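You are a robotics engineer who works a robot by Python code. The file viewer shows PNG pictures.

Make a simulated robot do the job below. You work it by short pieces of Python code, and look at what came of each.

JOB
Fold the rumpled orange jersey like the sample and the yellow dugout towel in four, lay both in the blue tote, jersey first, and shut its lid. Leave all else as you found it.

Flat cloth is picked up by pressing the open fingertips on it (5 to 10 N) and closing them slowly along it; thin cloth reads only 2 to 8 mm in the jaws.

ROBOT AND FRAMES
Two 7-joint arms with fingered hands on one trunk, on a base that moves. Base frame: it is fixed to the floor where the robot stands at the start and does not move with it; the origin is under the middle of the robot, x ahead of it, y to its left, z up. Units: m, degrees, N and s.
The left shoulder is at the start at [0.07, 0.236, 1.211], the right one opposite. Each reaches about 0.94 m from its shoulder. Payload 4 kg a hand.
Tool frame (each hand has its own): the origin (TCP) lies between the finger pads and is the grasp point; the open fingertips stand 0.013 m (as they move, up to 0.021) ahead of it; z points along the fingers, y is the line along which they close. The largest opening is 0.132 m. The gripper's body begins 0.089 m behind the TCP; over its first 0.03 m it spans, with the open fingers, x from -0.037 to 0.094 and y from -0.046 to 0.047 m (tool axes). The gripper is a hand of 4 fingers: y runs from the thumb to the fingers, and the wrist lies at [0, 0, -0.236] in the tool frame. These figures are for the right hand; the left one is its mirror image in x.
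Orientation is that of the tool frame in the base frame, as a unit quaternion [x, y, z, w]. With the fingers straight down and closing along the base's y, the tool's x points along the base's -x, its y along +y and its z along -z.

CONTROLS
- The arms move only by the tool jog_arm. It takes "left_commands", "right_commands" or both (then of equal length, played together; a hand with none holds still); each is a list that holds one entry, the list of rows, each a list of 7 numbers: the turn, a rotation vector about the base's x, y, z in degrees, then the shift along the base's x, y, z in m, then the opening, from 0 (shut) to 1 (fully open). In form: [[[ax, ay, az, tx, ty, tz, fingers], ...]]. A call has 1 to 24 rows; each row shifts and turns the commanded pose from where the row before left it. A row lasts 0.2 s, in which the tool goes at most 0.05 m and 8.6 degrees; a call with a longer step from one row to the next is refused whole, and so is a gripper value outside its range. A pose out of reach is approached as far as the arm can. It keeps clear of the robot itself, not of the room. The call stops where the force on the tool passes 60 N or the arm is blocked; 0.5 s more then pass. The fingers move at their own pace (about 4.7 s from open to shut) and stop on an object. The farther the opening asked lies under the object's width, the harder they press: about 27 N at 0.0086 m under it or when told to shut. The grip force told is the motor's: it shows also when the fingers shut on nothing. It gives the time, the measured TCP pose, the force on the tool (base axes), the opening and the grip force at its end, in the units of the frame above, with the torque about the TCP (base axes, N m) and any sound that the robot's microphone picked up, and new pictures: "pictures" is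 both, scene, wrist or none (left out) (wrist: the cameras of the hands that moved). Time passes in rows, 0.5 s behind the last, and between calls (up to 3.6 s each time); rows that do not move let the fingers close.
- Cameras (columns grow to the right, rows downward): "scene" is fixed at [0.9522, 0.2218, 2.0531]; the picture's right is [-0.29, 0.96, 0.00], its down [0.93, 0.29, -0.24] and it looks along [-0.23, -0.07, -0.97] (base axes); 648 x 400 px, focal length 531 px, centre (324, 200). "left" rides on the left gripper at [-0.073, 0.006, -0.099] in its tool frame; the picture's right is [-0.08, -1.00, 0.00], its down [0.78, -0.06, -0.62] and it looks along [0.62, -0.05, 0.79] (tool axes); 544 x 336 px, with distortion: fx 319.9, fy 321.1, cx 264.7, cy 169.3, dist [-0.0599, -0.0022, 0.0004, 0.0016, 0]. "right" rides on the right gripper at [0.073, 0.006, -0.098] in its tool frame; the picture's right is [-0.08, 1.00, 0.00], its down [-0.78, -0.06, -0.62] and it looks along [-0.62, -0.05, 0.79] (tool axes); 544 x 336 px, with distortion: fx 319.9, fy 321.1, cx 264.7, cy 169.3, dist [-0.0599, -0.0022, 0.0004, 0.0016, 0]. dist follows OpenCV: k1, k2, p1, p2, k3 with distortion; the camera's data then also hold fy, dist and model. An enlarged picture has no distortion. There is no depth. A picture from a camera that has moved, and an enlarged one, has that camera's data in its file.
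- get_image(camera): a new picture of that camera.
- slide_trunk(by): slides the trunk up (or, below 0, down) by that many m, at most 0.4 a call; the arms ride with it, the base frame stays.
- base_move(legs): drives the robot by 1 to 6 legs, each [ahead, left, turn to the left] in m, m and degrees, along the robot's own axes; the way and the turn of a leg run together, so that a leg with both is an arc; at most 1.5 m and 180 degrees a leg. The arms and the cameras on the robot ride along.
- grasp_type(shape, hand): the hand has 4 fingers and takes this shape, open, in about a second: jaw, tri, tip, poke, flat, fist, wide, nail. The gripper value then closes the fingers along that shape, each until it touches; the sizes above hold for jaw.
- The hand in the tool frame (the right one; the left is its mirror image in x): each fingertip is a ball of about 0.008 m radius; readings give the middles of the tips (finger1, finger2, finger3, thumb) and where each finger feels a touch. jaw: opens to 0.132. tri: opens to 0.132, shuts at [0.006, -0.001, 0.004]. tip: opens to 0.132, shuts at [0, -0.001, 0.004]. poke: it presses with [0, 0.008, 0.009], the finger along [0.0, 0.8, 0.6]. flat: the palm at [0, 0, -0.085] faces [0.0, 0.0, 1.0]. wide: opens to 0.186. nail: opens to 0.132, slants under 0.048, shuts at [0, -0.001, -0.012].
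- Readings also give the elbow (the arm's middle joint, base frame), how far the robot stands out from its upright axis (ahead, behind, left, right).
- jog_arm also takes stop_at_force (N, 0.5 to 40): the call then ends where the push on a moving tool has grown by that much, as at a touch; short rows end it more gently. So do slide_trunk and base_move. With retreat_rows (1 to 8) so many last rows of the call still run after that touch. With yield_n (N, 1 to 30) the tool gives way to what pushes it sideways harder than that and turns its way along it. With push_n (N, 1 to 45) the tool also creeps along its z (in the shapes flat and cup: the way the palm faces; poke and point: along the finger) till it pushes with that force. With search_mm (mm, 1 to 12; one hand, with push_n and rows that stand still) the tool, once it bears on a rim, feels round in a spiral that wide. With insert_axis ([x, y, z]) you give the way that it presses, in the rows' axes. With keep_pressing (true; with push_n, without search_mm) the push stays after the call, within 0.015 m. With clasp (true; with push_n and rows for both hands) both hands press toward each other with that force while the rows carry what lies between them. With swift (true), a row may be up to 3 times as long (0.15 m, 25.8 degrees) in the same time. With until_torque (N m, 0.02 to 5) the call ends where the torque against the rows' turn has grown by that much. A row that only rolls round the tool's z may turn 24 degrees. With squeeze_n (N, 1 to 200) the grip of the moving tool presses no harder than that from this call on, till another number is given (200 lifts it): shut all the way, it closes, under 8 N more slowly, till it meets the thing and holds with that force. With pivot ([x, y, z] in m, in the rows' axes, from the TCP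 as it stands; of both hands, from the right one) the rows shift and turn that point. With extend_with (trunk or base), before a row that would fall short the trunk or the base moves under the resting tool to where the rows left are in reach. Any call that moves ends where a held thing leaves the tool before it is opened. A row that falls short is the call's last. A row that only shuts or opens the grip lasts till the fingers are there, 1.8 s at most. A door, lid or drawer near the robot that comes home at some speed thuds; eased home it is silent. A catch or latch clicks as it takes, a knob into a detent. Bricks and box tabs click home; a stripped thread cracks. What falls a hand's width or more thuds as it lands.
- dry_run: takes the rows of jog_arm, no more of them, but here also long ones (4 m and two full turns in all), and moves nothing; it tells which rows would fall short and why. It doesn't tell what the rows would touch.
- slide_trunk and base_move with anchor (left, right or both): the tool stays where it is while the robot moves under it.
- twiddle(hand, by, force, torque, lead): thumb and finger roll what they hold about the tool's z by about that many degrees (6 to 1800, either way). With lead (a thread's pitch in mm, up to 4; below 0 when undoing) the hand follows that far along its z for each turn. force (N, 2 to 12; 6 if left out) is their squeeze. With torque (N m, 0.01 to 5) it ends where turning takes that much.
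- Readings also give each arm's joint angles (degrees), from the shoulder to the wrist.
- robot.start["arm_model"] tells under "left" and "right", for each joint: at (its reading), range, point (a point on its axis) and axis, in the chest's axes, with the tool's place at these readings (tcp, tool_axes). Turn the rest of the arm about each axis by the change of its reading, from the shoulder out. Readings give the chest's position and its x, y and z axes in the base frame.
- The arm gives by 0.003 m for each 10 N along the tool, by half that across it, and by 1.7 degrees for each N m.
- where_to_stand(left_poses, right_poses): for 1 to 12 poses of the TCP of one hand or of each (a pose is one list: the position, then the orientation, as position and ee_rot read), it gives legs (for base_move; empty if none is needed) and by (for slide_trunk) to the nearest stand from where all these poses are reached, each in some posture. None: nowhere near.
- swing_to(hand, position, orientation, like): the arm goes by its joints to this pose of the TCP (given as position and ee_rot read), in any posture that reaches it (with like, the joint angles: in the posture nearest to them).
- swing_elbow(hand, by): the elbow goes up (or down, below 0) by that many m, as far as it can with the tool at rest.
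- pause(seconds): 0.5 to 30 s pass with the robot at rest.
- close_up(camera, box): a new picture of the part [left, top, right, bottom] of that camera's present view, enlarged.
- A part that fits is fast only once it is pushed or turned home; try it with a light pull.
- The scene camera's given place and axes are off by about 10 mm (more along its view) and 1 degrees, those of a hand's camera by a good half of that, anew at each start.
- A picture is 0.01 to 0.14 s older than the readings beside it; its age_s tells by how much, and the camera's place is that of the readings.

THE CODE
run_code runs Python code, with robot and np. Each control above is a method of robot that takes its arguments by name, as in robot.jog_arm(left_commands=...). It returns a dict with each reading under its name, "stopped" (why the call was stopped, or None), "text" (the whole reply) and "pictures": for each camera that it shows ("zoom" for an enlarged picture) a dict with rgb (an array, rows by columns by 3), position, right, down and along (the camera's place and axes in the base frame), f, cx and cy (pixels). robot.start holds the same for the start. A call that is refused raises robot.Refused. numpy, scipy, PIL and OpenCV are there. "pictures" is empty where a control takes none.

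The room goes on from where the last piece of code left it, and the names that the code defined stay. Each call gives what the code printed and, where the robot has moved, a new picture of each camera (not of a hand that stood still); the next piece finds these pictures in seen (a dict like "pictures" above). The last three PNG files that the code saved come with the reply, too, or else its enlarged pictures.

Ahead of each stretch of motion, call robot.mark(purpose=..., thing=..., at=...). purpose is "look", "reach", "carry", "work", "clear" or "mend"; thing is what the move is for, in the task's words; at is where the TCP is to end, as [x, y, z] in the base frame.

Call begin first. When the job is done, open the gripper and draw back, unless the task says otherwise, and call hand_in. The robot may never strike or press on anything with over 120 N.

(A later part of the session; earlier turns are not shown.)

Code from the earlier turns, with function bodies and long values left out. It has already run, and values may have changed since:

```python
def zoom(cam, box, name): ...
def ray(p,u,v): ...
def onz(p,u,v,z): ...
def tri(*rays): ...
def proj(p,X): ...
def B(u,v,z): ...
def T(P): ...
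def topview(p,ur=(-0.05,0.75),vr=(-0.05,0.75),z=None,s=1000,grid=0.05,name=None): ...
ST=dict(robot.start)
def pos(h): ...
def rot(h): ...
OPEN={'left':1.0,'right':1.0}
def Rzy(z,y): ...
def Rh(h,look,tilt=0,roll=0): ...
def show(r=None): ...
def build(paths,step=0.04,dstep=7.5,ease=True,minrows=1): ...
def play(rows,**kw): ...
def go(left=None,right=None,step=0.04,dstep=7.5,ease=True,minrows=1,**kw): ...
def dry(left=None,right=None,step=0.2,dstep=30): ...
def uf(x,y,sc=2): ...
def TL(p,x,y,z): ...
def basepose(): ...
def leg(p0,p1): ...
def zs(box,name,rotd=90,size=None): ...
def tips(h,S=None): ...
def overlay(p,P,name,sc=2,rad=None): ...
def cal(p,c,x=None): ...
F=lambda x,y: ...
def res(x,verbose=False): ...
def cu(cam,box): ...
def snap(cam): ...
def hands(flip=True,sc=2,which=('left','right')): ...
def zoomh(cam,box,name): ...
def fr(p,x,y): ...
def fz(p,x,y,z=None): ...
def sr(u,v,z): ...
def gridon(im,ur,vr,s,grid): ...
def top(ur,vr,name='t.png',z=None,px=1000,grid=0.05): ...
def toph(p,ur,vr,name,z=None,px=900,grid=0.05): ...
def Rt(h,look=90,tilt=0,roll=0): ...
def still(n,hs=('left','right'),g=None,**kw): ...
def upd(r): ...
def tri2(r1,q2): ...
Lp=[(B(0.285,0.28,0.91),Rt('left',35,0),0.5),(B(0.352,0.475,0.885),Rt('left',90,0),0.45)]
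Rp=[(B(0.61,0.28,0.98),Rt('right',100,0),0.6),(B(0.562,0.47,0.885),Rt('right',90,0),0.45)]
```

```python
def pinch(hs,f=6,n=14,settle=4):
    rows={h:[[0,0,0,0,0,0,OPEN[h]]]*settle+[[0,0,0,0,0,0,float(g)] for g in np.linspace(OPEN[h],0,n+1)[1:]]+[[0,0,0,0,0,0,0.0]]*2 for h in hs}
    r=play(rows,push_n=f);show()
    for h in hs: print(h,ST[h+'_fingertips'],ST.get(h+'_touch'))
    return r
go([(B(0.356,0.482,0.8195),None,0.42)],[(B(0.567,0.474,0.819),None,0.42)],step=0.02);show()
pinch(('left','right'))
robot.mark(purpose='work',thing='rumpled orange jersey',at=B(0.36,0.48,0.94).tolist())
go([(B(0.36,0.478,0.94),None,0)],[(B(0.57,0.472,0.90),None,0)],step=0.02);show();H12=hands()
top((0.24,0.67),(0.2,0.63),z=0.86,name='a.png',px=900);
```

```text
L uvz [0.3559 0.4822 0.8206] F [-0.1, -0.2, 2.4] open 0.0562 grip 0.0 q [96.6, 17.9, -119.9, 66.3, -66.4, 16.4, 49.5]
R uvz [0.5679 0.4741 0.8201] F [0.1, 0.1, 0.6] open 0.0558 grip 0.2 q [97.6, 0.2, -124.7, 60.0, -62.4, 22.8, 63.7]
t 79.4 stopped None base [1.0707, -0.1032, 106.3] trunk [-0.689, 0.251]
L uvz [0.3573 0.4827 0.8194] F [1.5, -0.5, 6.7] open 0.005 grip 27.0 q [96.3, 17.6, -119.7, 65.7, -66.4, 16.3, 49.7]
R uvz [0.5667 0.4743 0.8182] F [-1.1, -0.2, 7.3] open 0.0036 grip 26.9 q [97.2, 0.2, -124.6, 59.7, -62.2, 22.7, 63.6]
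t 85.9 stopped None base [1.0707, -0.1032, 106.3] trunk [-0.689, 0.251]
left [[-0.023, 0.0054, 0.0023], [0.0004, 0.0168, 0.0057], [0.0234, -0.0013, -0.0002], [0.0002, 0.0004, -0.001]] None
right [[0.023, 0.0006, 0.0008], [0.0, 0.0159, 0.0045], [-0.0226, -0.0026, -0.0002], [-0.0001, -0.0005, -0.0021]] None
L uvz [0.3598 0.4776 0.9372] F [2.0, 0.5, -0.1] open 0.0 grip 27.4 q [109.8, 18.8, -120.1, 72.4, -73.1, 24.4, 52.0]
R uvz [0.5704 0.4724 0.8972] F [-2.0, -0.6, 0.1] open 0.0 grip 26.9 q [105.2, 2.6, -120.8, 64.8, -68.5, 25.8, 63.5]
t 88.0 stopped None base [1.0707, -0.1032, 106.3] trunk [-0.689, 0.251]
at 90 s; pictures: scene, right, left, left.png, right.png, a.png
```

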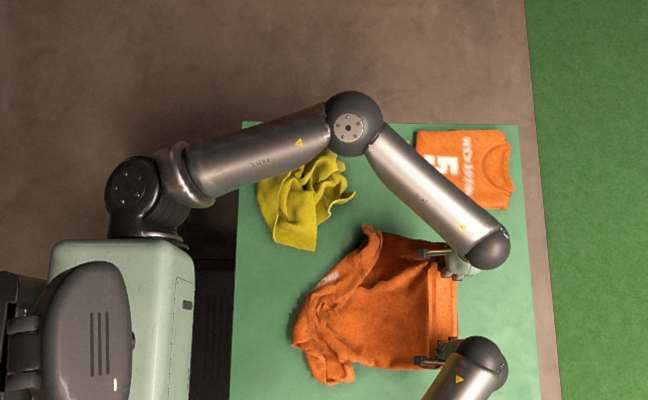

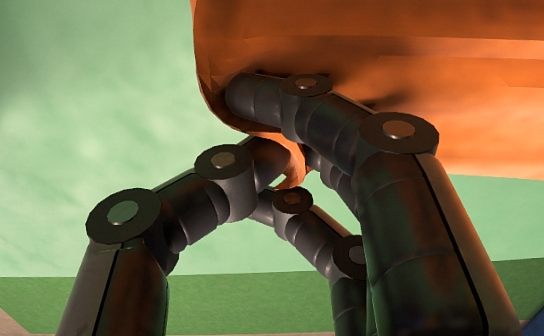

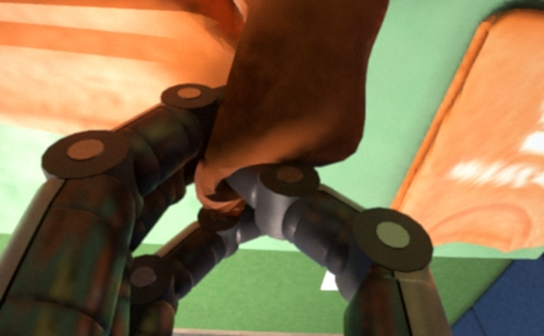

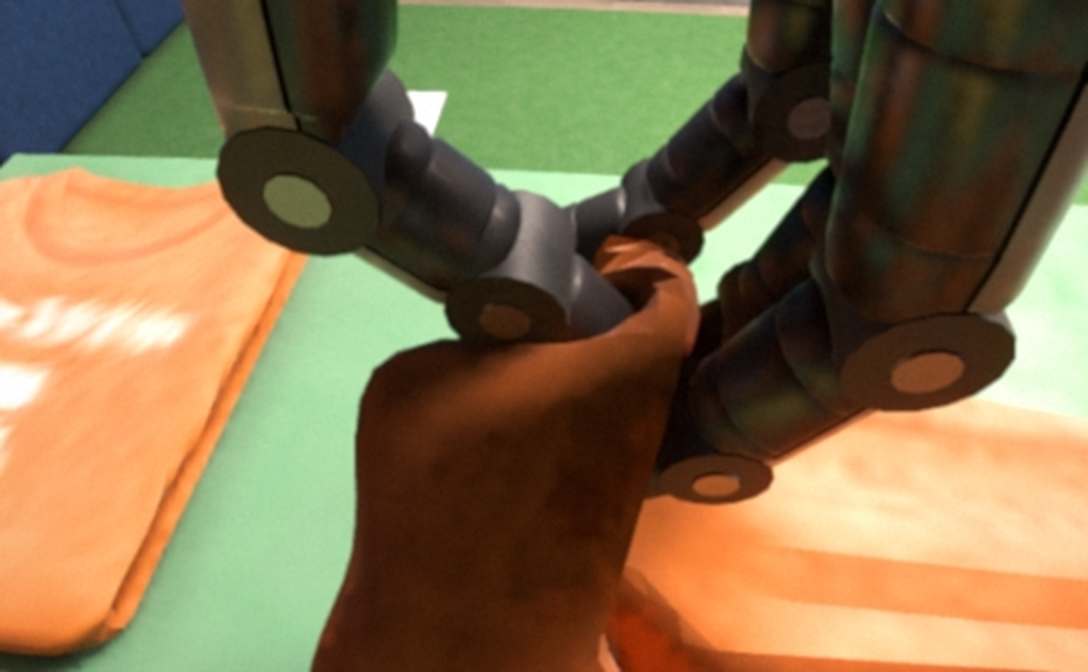

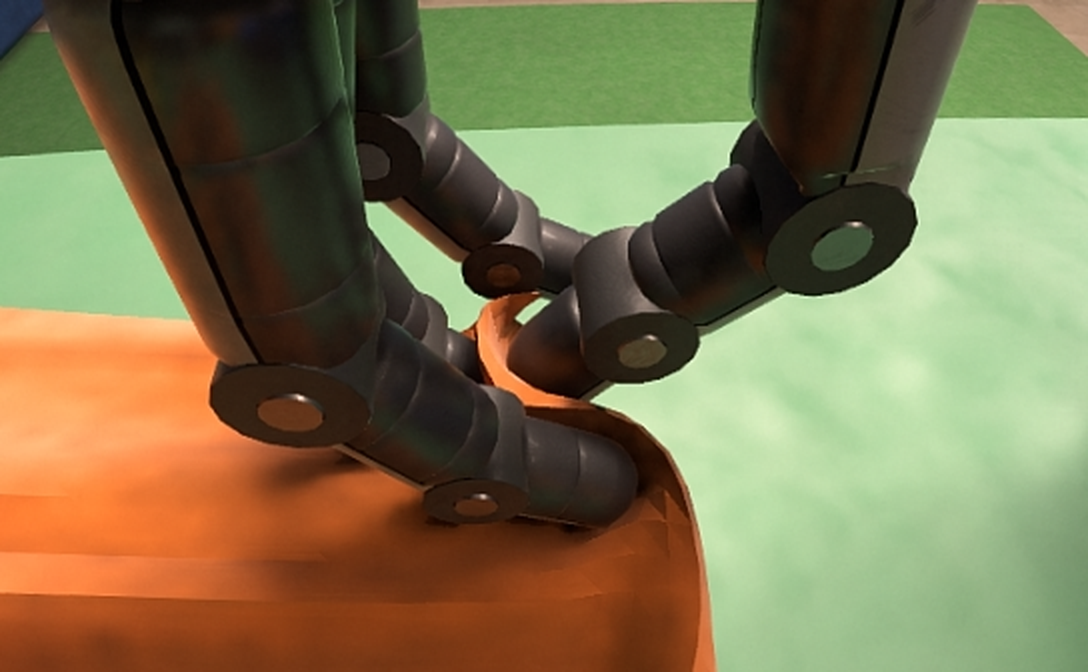

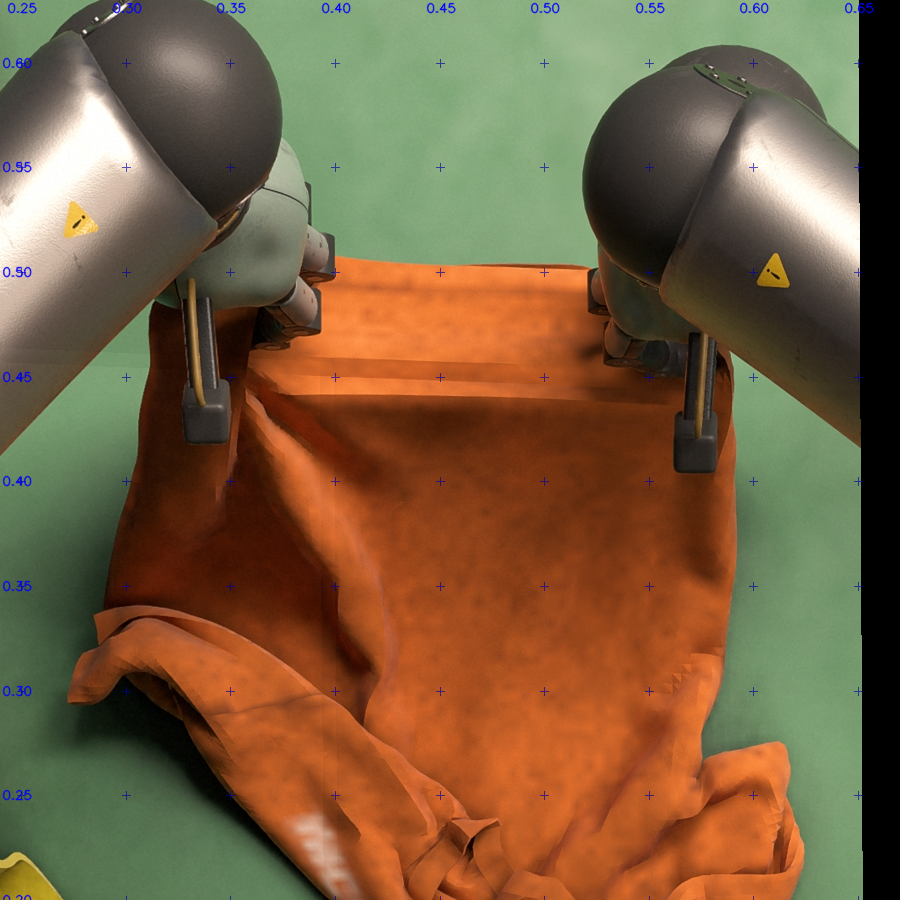

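```python
robot.mark(purpose='work',thing='rumpled orange jersey',at=B(0.455,0.485,0.83).tolist())
go([(B(0.385,0.482,0.905),None,0),(B(0.425,0.487,0.86),None,0),(B(0.465,0.49,0.828),None,0)],[(B(0.592,0.476,0.875),None,0),(B(0.632,0.48,0.85),None,0),(B(0.672,0.483,0.83),None,0)],step=0.018);show()
H13=hands(which=('left',))
top((0.24,0.67),(0.2,0.63),z=0.81,name='a.png',px=900);
```

```text
L uvz [0.4652 0.4904 0.8277] F [1.4, 0.5, 0.6] open 0.0 grip 27.0 q [95.8, 2.1, -120.8, 54.9, -67.4, 21.6, 55.3]
R uvz [0.6728 0.4824 0.8292] F [-1.7, -0.8, 0.2] open 0.0 grip 27.1 q [100.6, 13.5, -126.2, 68.5, -61.5, 21.0, 57.7]
t 93.0 stopped None base [1.0707, -0.1032, 106.3] trunk [-0.689, 0.251]
at 95 s; pictures: scene, right, left, left.png, a.png
```

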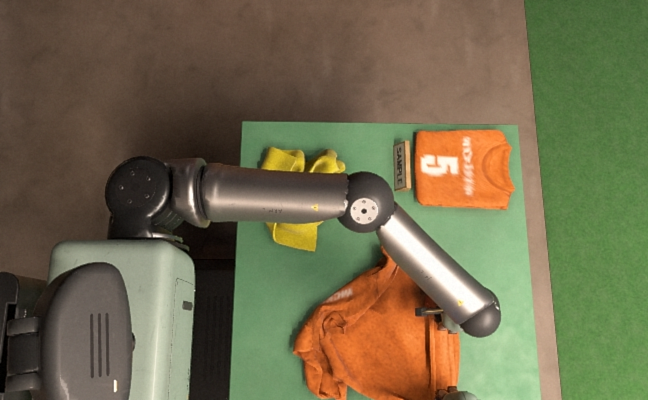

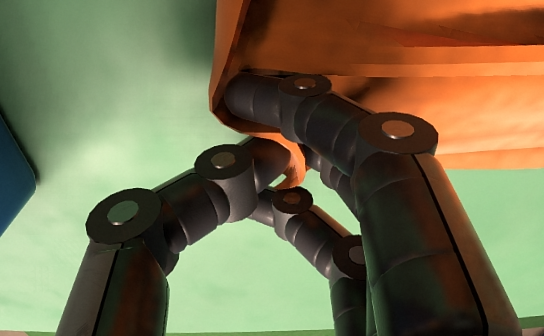

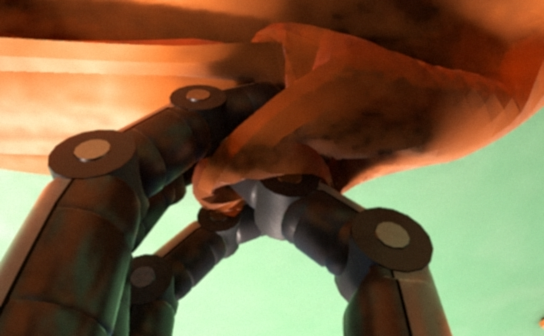

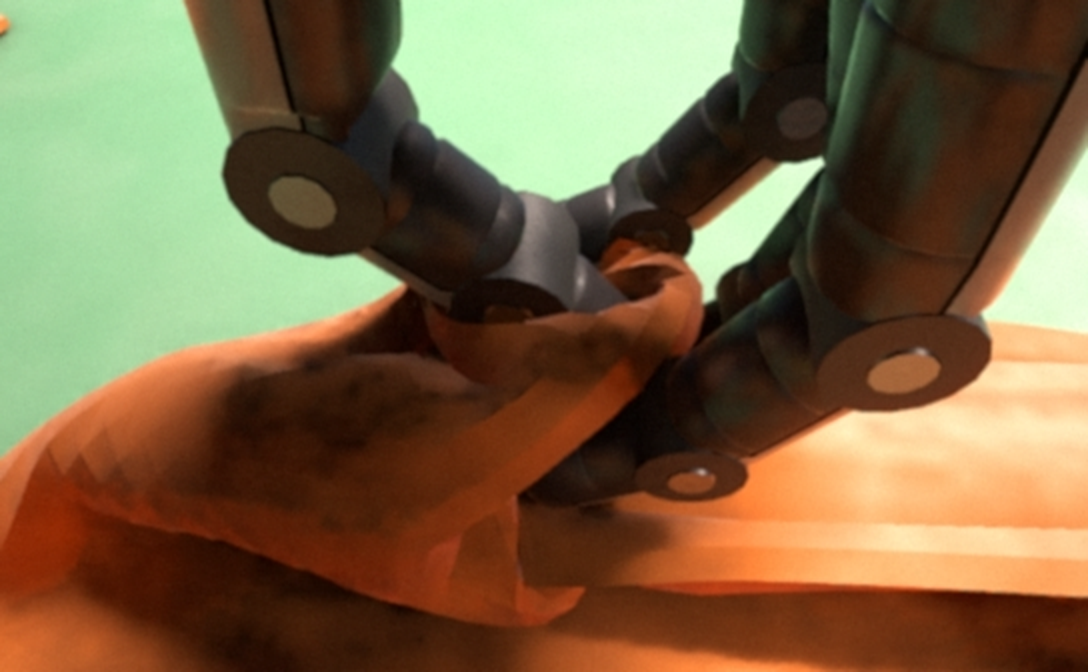

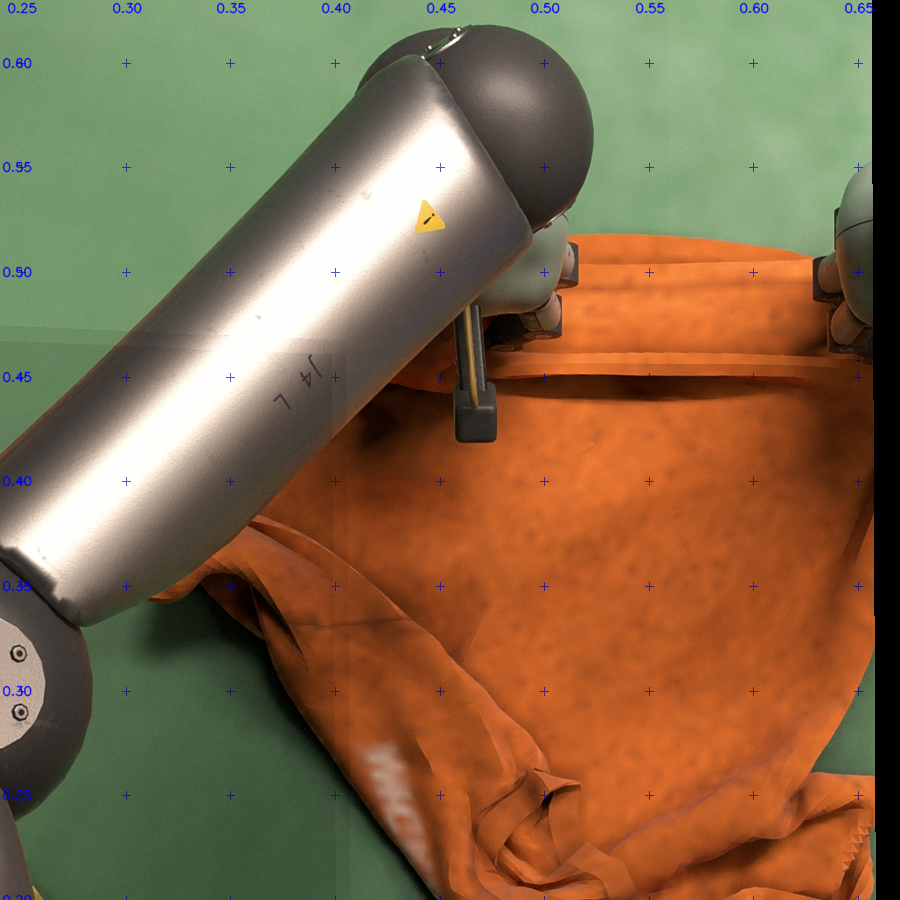

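```python
robot.mark(purpose='clear',thing='rumpled orange jersey',at=B(0.36,0.42,0.92).tolist())
go(left=[(B(0.465,0.49,0.826),None,0.42)],minrows=9,ease=False)
go(left=[(B(0.46,0.485,0.89),None,0.45),(B(0.33,0.42,0.95),Rt('left',45,0),0.6)]);show()
H14=hands(which=('left',))
top((0.28,0.67),(0.25,0.60),z=0.81,name='a.png',px=900);
```

```text
L uvz [0.3302 0.4205 0.9505] F [0.2, 0.1, 0.4] open 0.078 grip 0.0 q [118.2, 28.0, -125.2, 91.8, -68.0, 23.8, 15.5]
R uvz [0.6724 0.4824 0.8293] F [0.3, -0.3, -0.3] open 0.0 grip 27.2 q [100.5, 13.4, -126.3, 68.3, -61.4, 21.1, 57.6]
t 104.0 stopped None base [1.0707, -0.1032, 106.3] trunk [-0.689, 0.251]
at 104 s; pictures: scene, left, left.png, a.png
```

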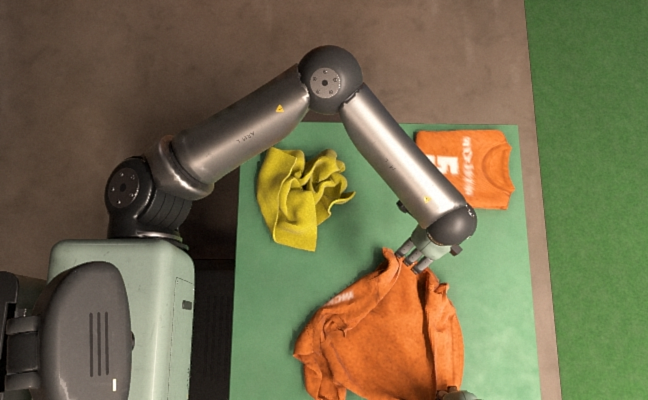

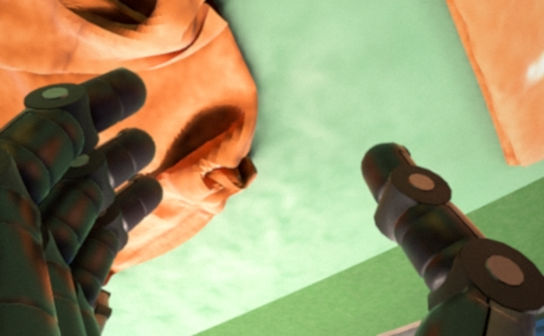

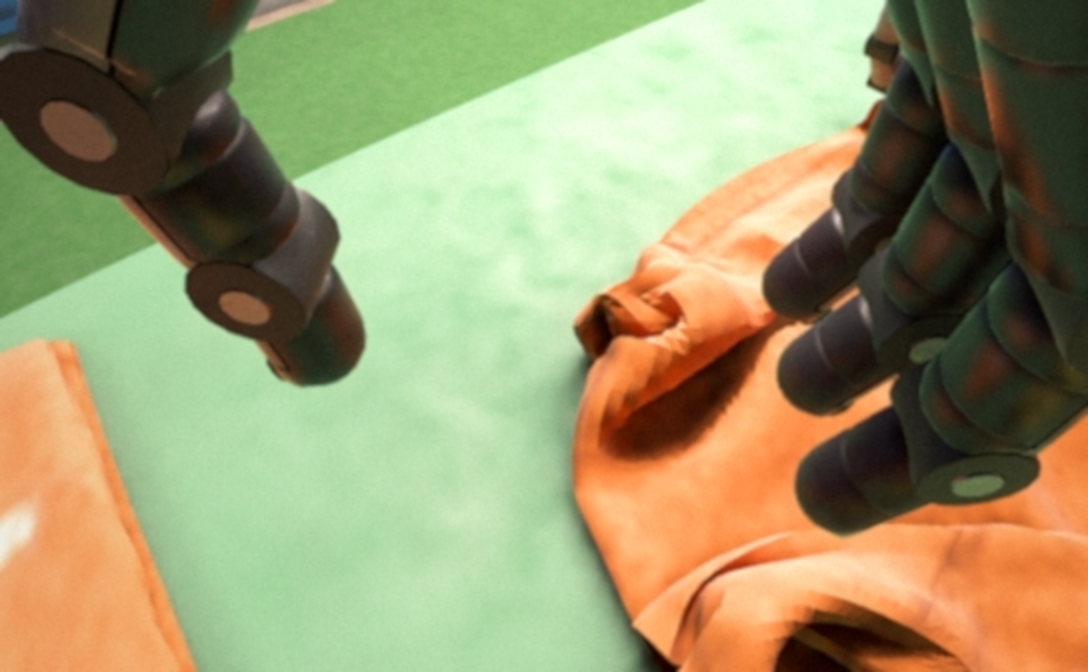

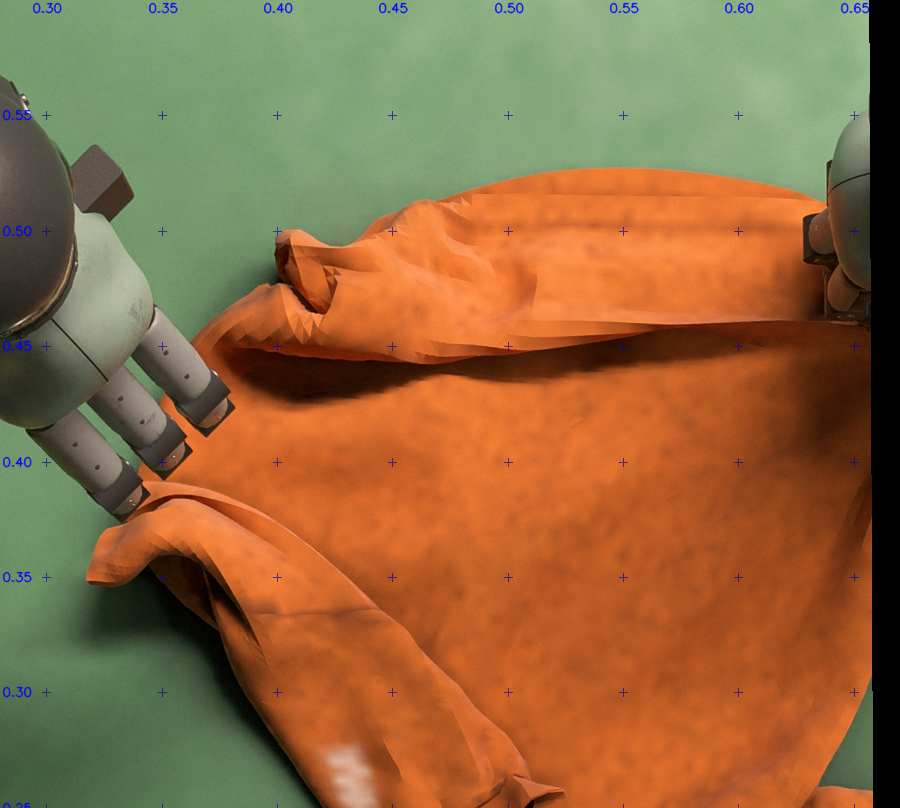

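```python
za=zoomh('left',[520,220,800,470],'b.png')
top((0.35,0.50),(0.40,0.55),z=0.82,name='a.png',px=900,grid=0.02);
```

```text
at 104 s; pictures: b.png, a.png
```

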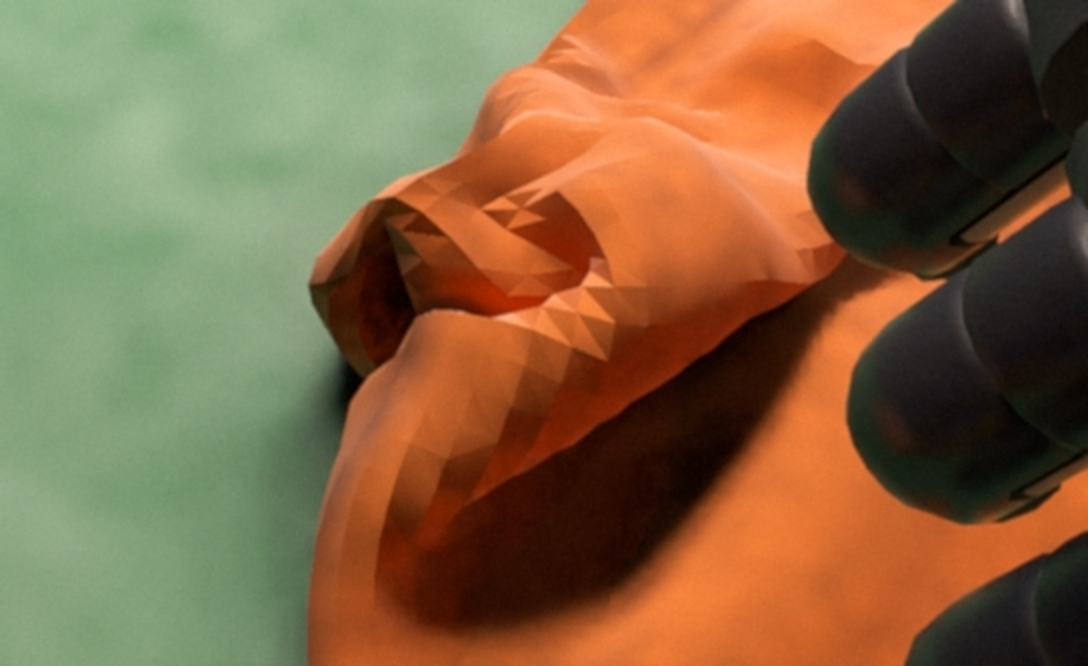

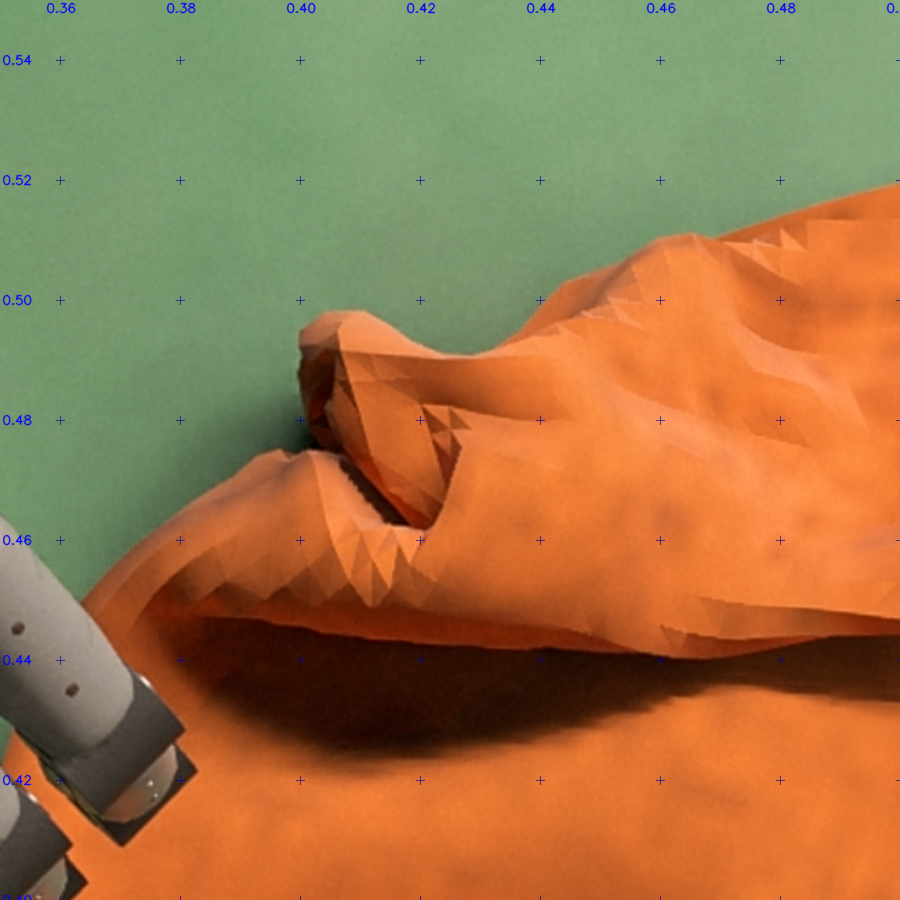

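```python
robot.mark(purpose='reach',thing='rumpled orange jersey',at=B(0.409,0.488,0.82).tolist())
go(left=[(B(0.402,0.484,0.875),Rt('left',88,0),0.38),(B(0.409,0.488,0.8205),Rt('left',90,0),0.33)],step=0.025);show()
pinch(('left',),n=10,settle=2)
robot.mark(purpose='work',thing='rumpled orange jersey',at=B(0.39,0.47,0.92).tolist())
go([(B(0.395,0.475,0.92),None,0)],[(B(0.668,0.47,0.92),None,0)],step=0.025);show()
H15=hands()
top((0.28,0.67),(0.25,0.60),z=0.9,name='a.png',px=900);
```

```text
L uvz [0.4108 0.4878 0.8228] F [0.9, 0.5, 5.7] open 0.042 grip 0.1 q [96.5, 9.9, -121.6, 61.1, -65.5, 20.0, 52.9]
R uvz [0.6731 0.4819 0.8297] F [-0.1, -0.6, -0.2] open 0.0 grip 27.2 q [100.5, 13.4, -126.3, 68.3, -61.4, 21.0, 57.6]
t 106.3 stopped None base [1.0707, -0.1032, 106.3] trunk [-0.689, 0.251]
L uvz [0.4099 0.4879 0.8213] F [0.0, 0.2, 5.7] open 0.0072 grip 27.2 q [96.4, 9.9, -121.6, 61.0, -65.5, 19.8, 52.9]
R uvz [0.6728 0.4822 0.8296] F [-0.4, -0.6, -0.2] open 0.0 grip 27.3 q [100.5, 13.4, -126.3, 68.2, -61.4, 21.0, 57.5]
t 110.8 stopped None base [1.0707, -0.1032, 106.3] trunk [-0.689, 0.251]
left [[-0.0234, 0.006, 0.0013], [0.0, 0.0141, 0.0052], [0.0226, -0.0015, -0.0007], [-0.0006, -0.004, 0.0]] None
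L uvz [0.3943 0.4745 0.9175] F [0.0, 0.2, 0.2] open 0.0 grip 27.3 q [106.0, 15.6, -117.1, 70.5, -73.8, 21.9, 53.4]
R uvz [0.6681 0.4694 0.92  ] F [-0.3, -0.4, -0.5] open 0.0 grip 27.4 q [110.1, 16.0, -123.1, 75.8, -67.9, 24.8, 59.5]
t 113.2 stopped None base [1.0707, -0.1032, 106.3] trunk [-0.689, 0.251]
at 113 s; pictures: scene, right, left, left.png, right.png, a.png
```

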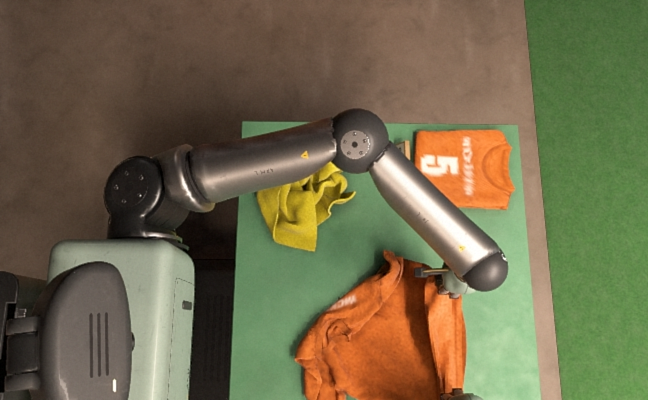

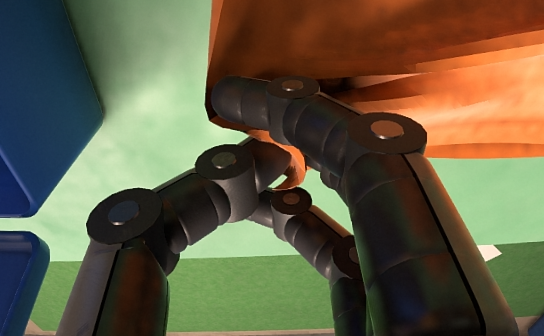

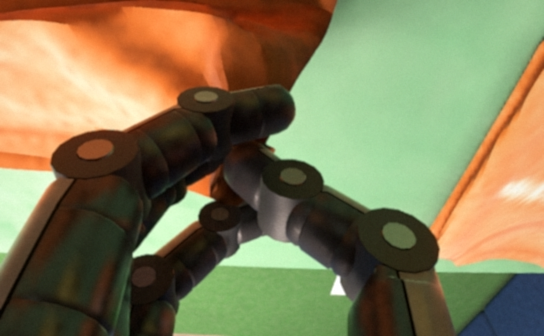

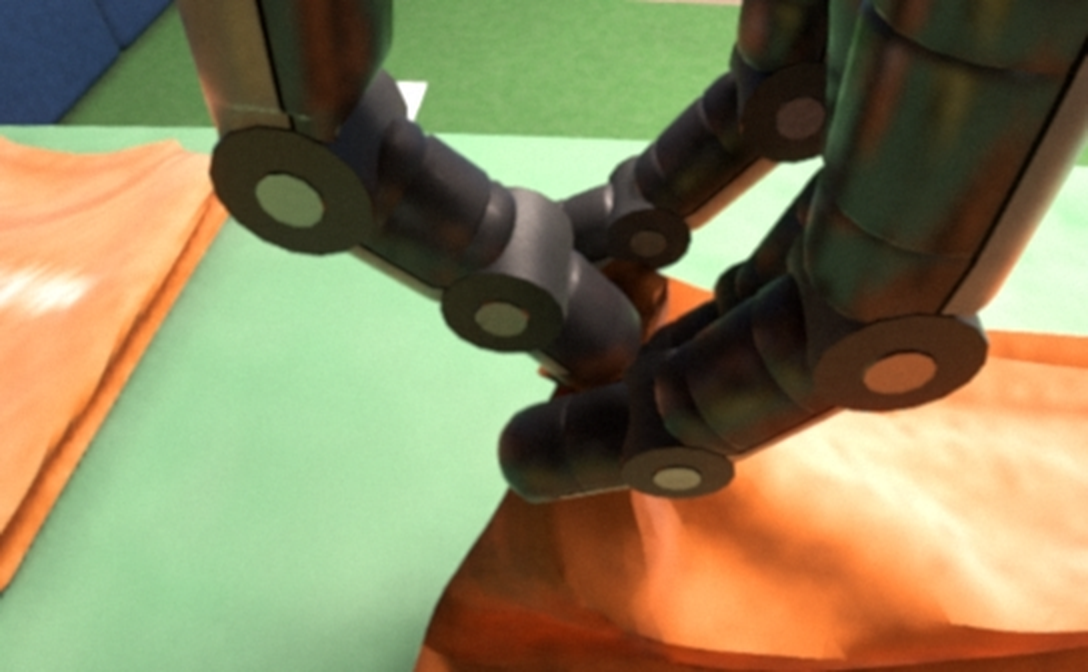

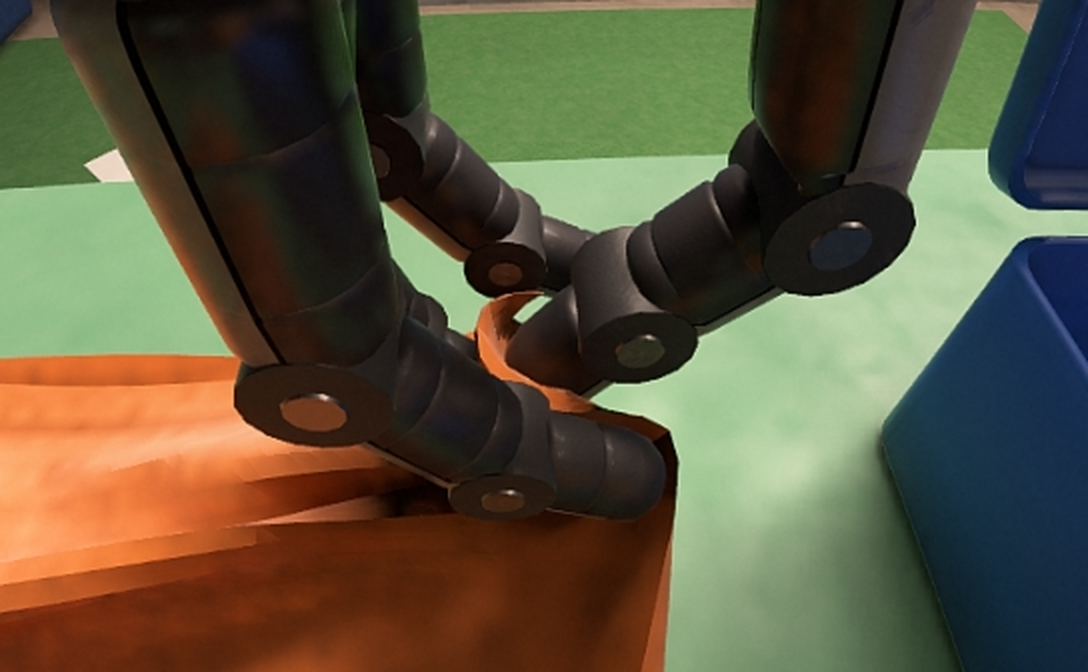

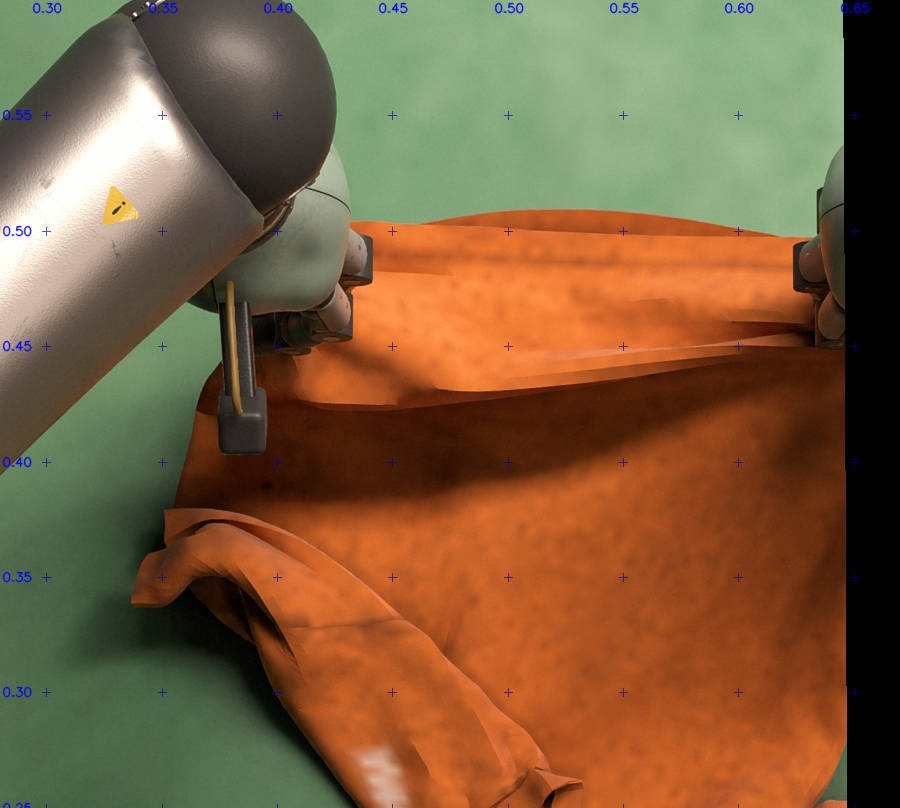

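```python
uc=0.522;w=0.143
def pair(v,z,tilt,w=w,uc=uc,g=0,look=90): return (B(uc-w,v,z),Rt('left',look,tilt),g),(B(uc+w,v,z),Rt('right',180-look,tilt),g)
W1=[pair(0.40,1.10,10),pair(0.27,1.30,18),pair(0.22,1.375,20)]
W2=[pair(0.19,1.30,15),pair(0.40,1.06,12),pair(0.58,0.885,15),pair(0.645,0.835,18)]
Lp,Rp=zip(*(W1+W2));r=dry(list(Lp),list(Rp))
```

```text
33 rows: left hand would fall short: row 7, 8 (row 7: joint 1, 5 at its end (1 is at the shoulder); short by 0.068 m and 2.0 degrees; another posture of the arm reaches the last pose; with extend_with the robot looks for a place from which the rows are in reach)
right hand would fall short: row 7, 8 (row 7: joint 1, 5 at its end (1 is at the shoulder); short by 0.061 m and 1.0 degrees; another posture of the arm reaches the last pose; with extend_with the robot looks for a place from which the rows are in reach)
left fingertips at the last pose, as now bent (base frame): [[0.698, 0.603, 0.828], [0.711, 0.633, 0.828], [0.683, 0.644, 0.843], [0.698, 0.625, 0.837]]
right fingertips at the last pose, as now bent (base frame): [[0.981, 0.686, 0.828], [0.953, 0.703, 0.828], [0.969, 0.728, 0.843], [0.965, 0.704, 0.837]]
at 113 s; pictures: scene
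```

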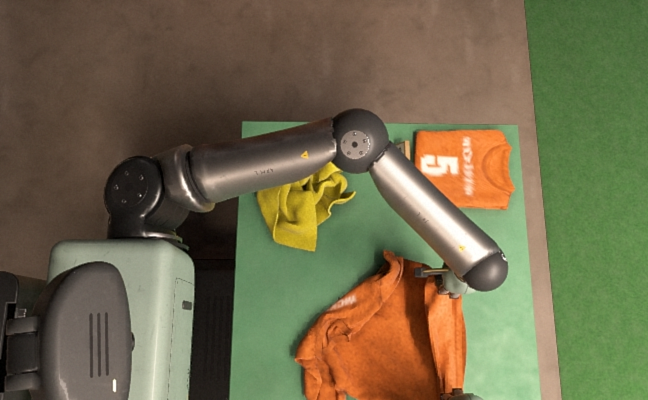

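```python
import io,contextlib
def dq(left=None,right=None):
    with contextlib.redirect_stdout(io.StringIO()): r=dry(left,right)
    return ' | '.join(l[:150] for l in r['text'].split('\n') if 'fingertips' not in l)
def pair(v,z,tilt,w=w,uc=uc,g=0,look=90,roll=0): return (B(uc-w,v,z),Rt('left',look,tilt,-roll),g),(B(uc+w,v,z),Rt('right',180-look,tilt,roll),g)
for tilt,roll in((0,0),(10,0),(35,0),(0,20),(15,20),(30,25),(15,35)):
    Lp,Rp=zip(pair(0.40,1.10,tilt/2,roll=roll/2),pair(0.27,1.28,tilt,roll=roll),pair(0.20,1.34,tilt,roll=roll));print(tilt,roll,dq(list(Lp),list(Rp)))
```

```text
0 0 left hand would fall short: row 12, 13, 14 (row 12: joint 1, 5 at its end (1 is at the shoulder); short by 0.007 m and 0.0 degrees; the last pose is i | right hand would fall short: row 13, 14 (row 13: joint 1, 5 at its end (1 is at the shoulder); short by 0.04 m and 0.0 degrees; the last pose is in re
10 0 left hand would fall short: row 13, 14 (row 13: joint 1, 5 at its end (1 is at the shoulder); short by 0.039 m and 0.0 degrees; the last pose is in re | right hand would fall short: row 13, 14 (row 13: joint 1, 5 at its end (1 is at the shoulder); short by 0.031 m and 0.0 degrees; the last pose is in r
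35 0 left hand would fall short: row 13, 14 (row 13: joint 1, 5 at its end (1 is at the shoulder); short by 0.025 m and 0.0 degrees; another posture of the | right hand would fall short: row 13, 14 (row 13: joint 1, 5 at its end (1 is at the shoulder); short by 0.018 m and 0.0 degrees; another posture of th
0 20 every row is in reach
15 20 every row is in reach
30 25 every row is in reach
15 35 every row is in reach
at 113 s; pictures: scene
```

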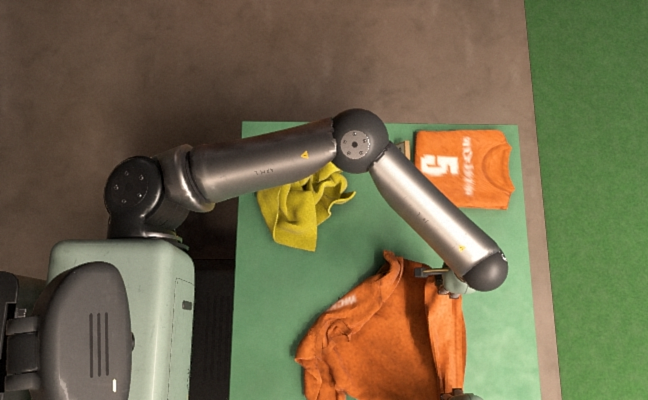

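```python
Lp,Rp=zip(pair(0.42,1.10,6,roll=12,w=0.141),pair(0.30,1.28,12,roll=25),pair(0.23,1.36,12,roll=28))
t=dq(list(Lp),list(Rp));print(t)
if 'every' in t:
    robot.mark(purpose='work',thing='rumpled orange jersey',at=Rp[-1][0].tolist())
    go(list(Lp),list(Rp),step=0.03);show();H16=hands()
    top((0.28,0.67),(0.05,0.44),z=1.1,name='a.png',px=900);
```

```text
every row is in reach
L uvz [0.379  0.2299 1.3609] F [0.0, -1.1, -0.3] open 0.0 grip 27.1 q [164.7, 47.8, -106.6, 105.9, -77.8, 60.3, 77.9]
R uvz [0.6647 0.2299 1.3605] F [0.2, 0.0, -0.7] open 0.0 grip 27.2 q [162.7, 46.5, -103.2, 106.5, -76.7, 59.0, 82.0]
t 117.7 stopped None base [1.0707, -0.1032, 106.3] trunk [-0.689, 0.251]
at 122 s; pictures: scene, right, left, left.png, right.png, a.png
```

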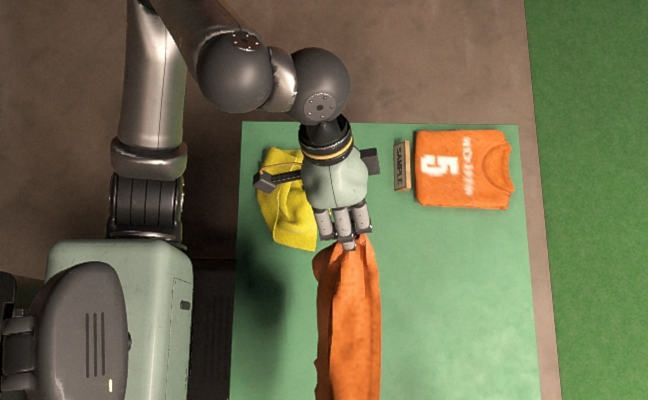

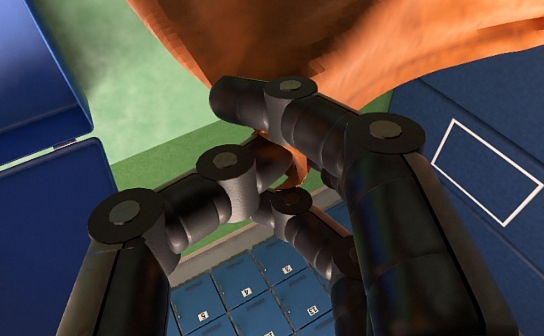

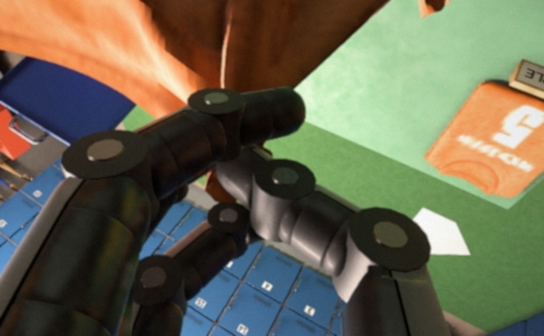

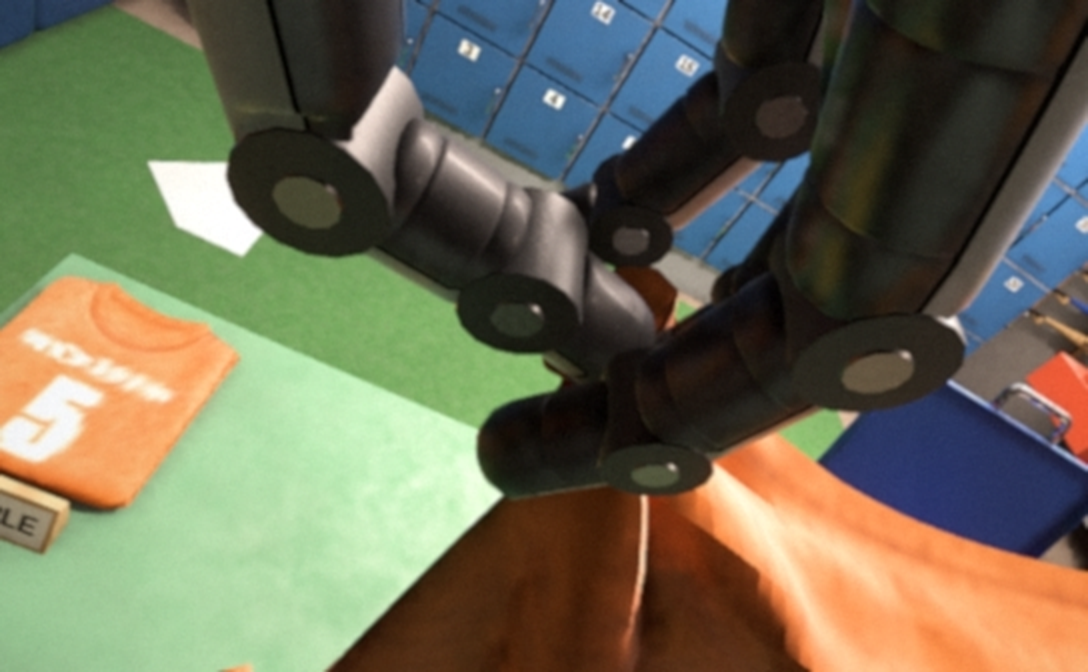

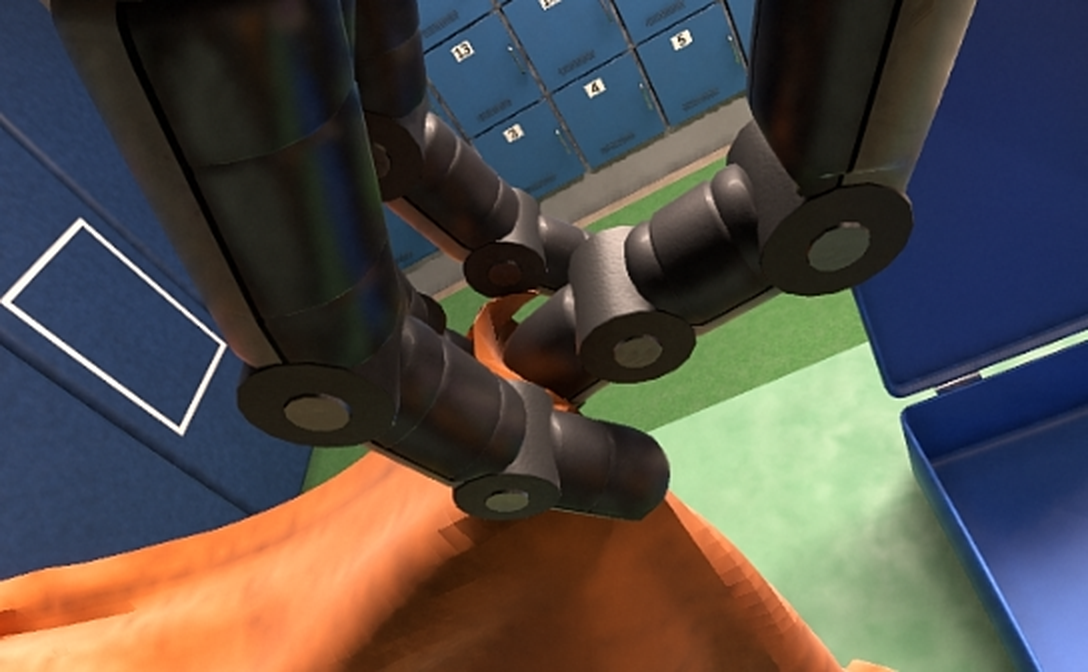

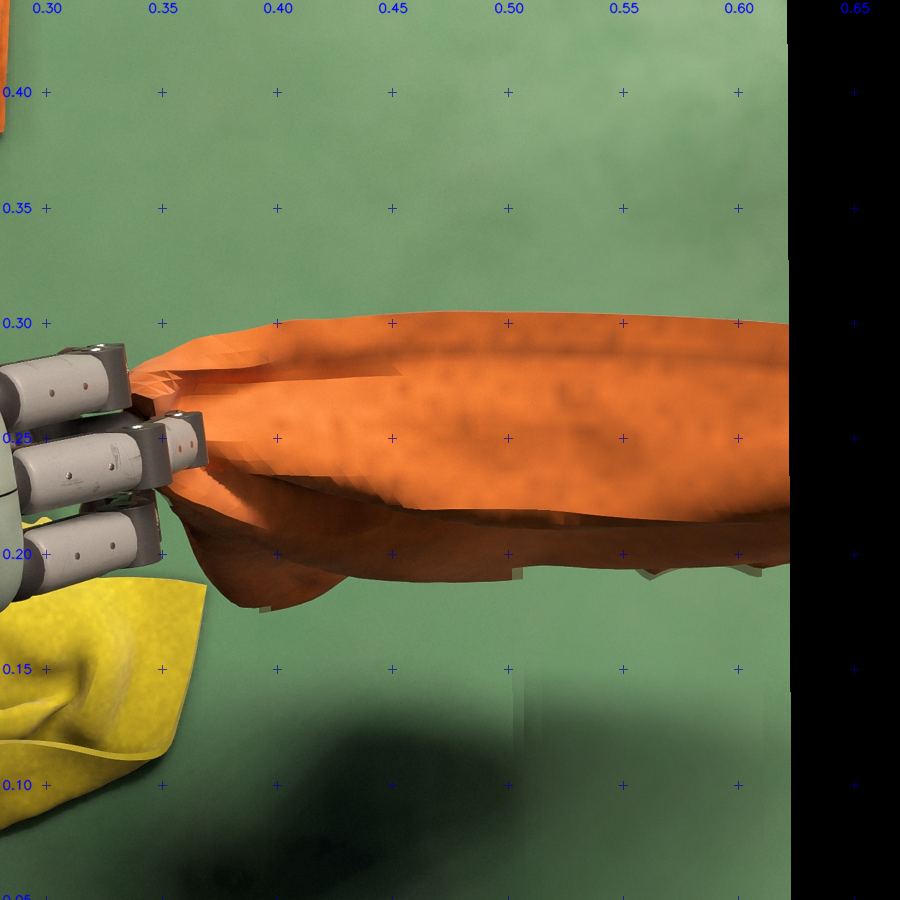

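```python
Lp,Rp=zip(pair(0.17,1.315,8,roll=28,w=0.16))
t=dq(list(Lp),list(Rp));print(t)
if 'every' in t:
    robot.mark(purpose='work',thing='rumpled orange jersey',at=Rp[-1][0].tolist())
    go(list(Lp),list(Rp),step=0.012);show();H16=hands()
    top((0.28,0.67),(0.0,0.39),z=0.9,name='a.png',px=900);
```

```text
every row is in reach
L uvz [0.3622 0.1703 1.3144] F [0.0, -0.3, 0.0] open 0.0 grip 26.8 q [164.4, 58.6, -100.9, 120.2, -77.6, 62.6, 85.1]
R uvz [0.6816 0.1703 1.3149] F [-0.4, -0.1, -0.7] open 0.0 grip 27.0 q [161.4, 57.1, -96.8, 120.9, -75.4, 61.7, 90.4]
t 125.2 stopped None base [1.0707, -0.1032, 106.3] trunk [-0.689, 0.251]
at 127 s; pictures: scene, right, left, left.png, right.png, a.png
```

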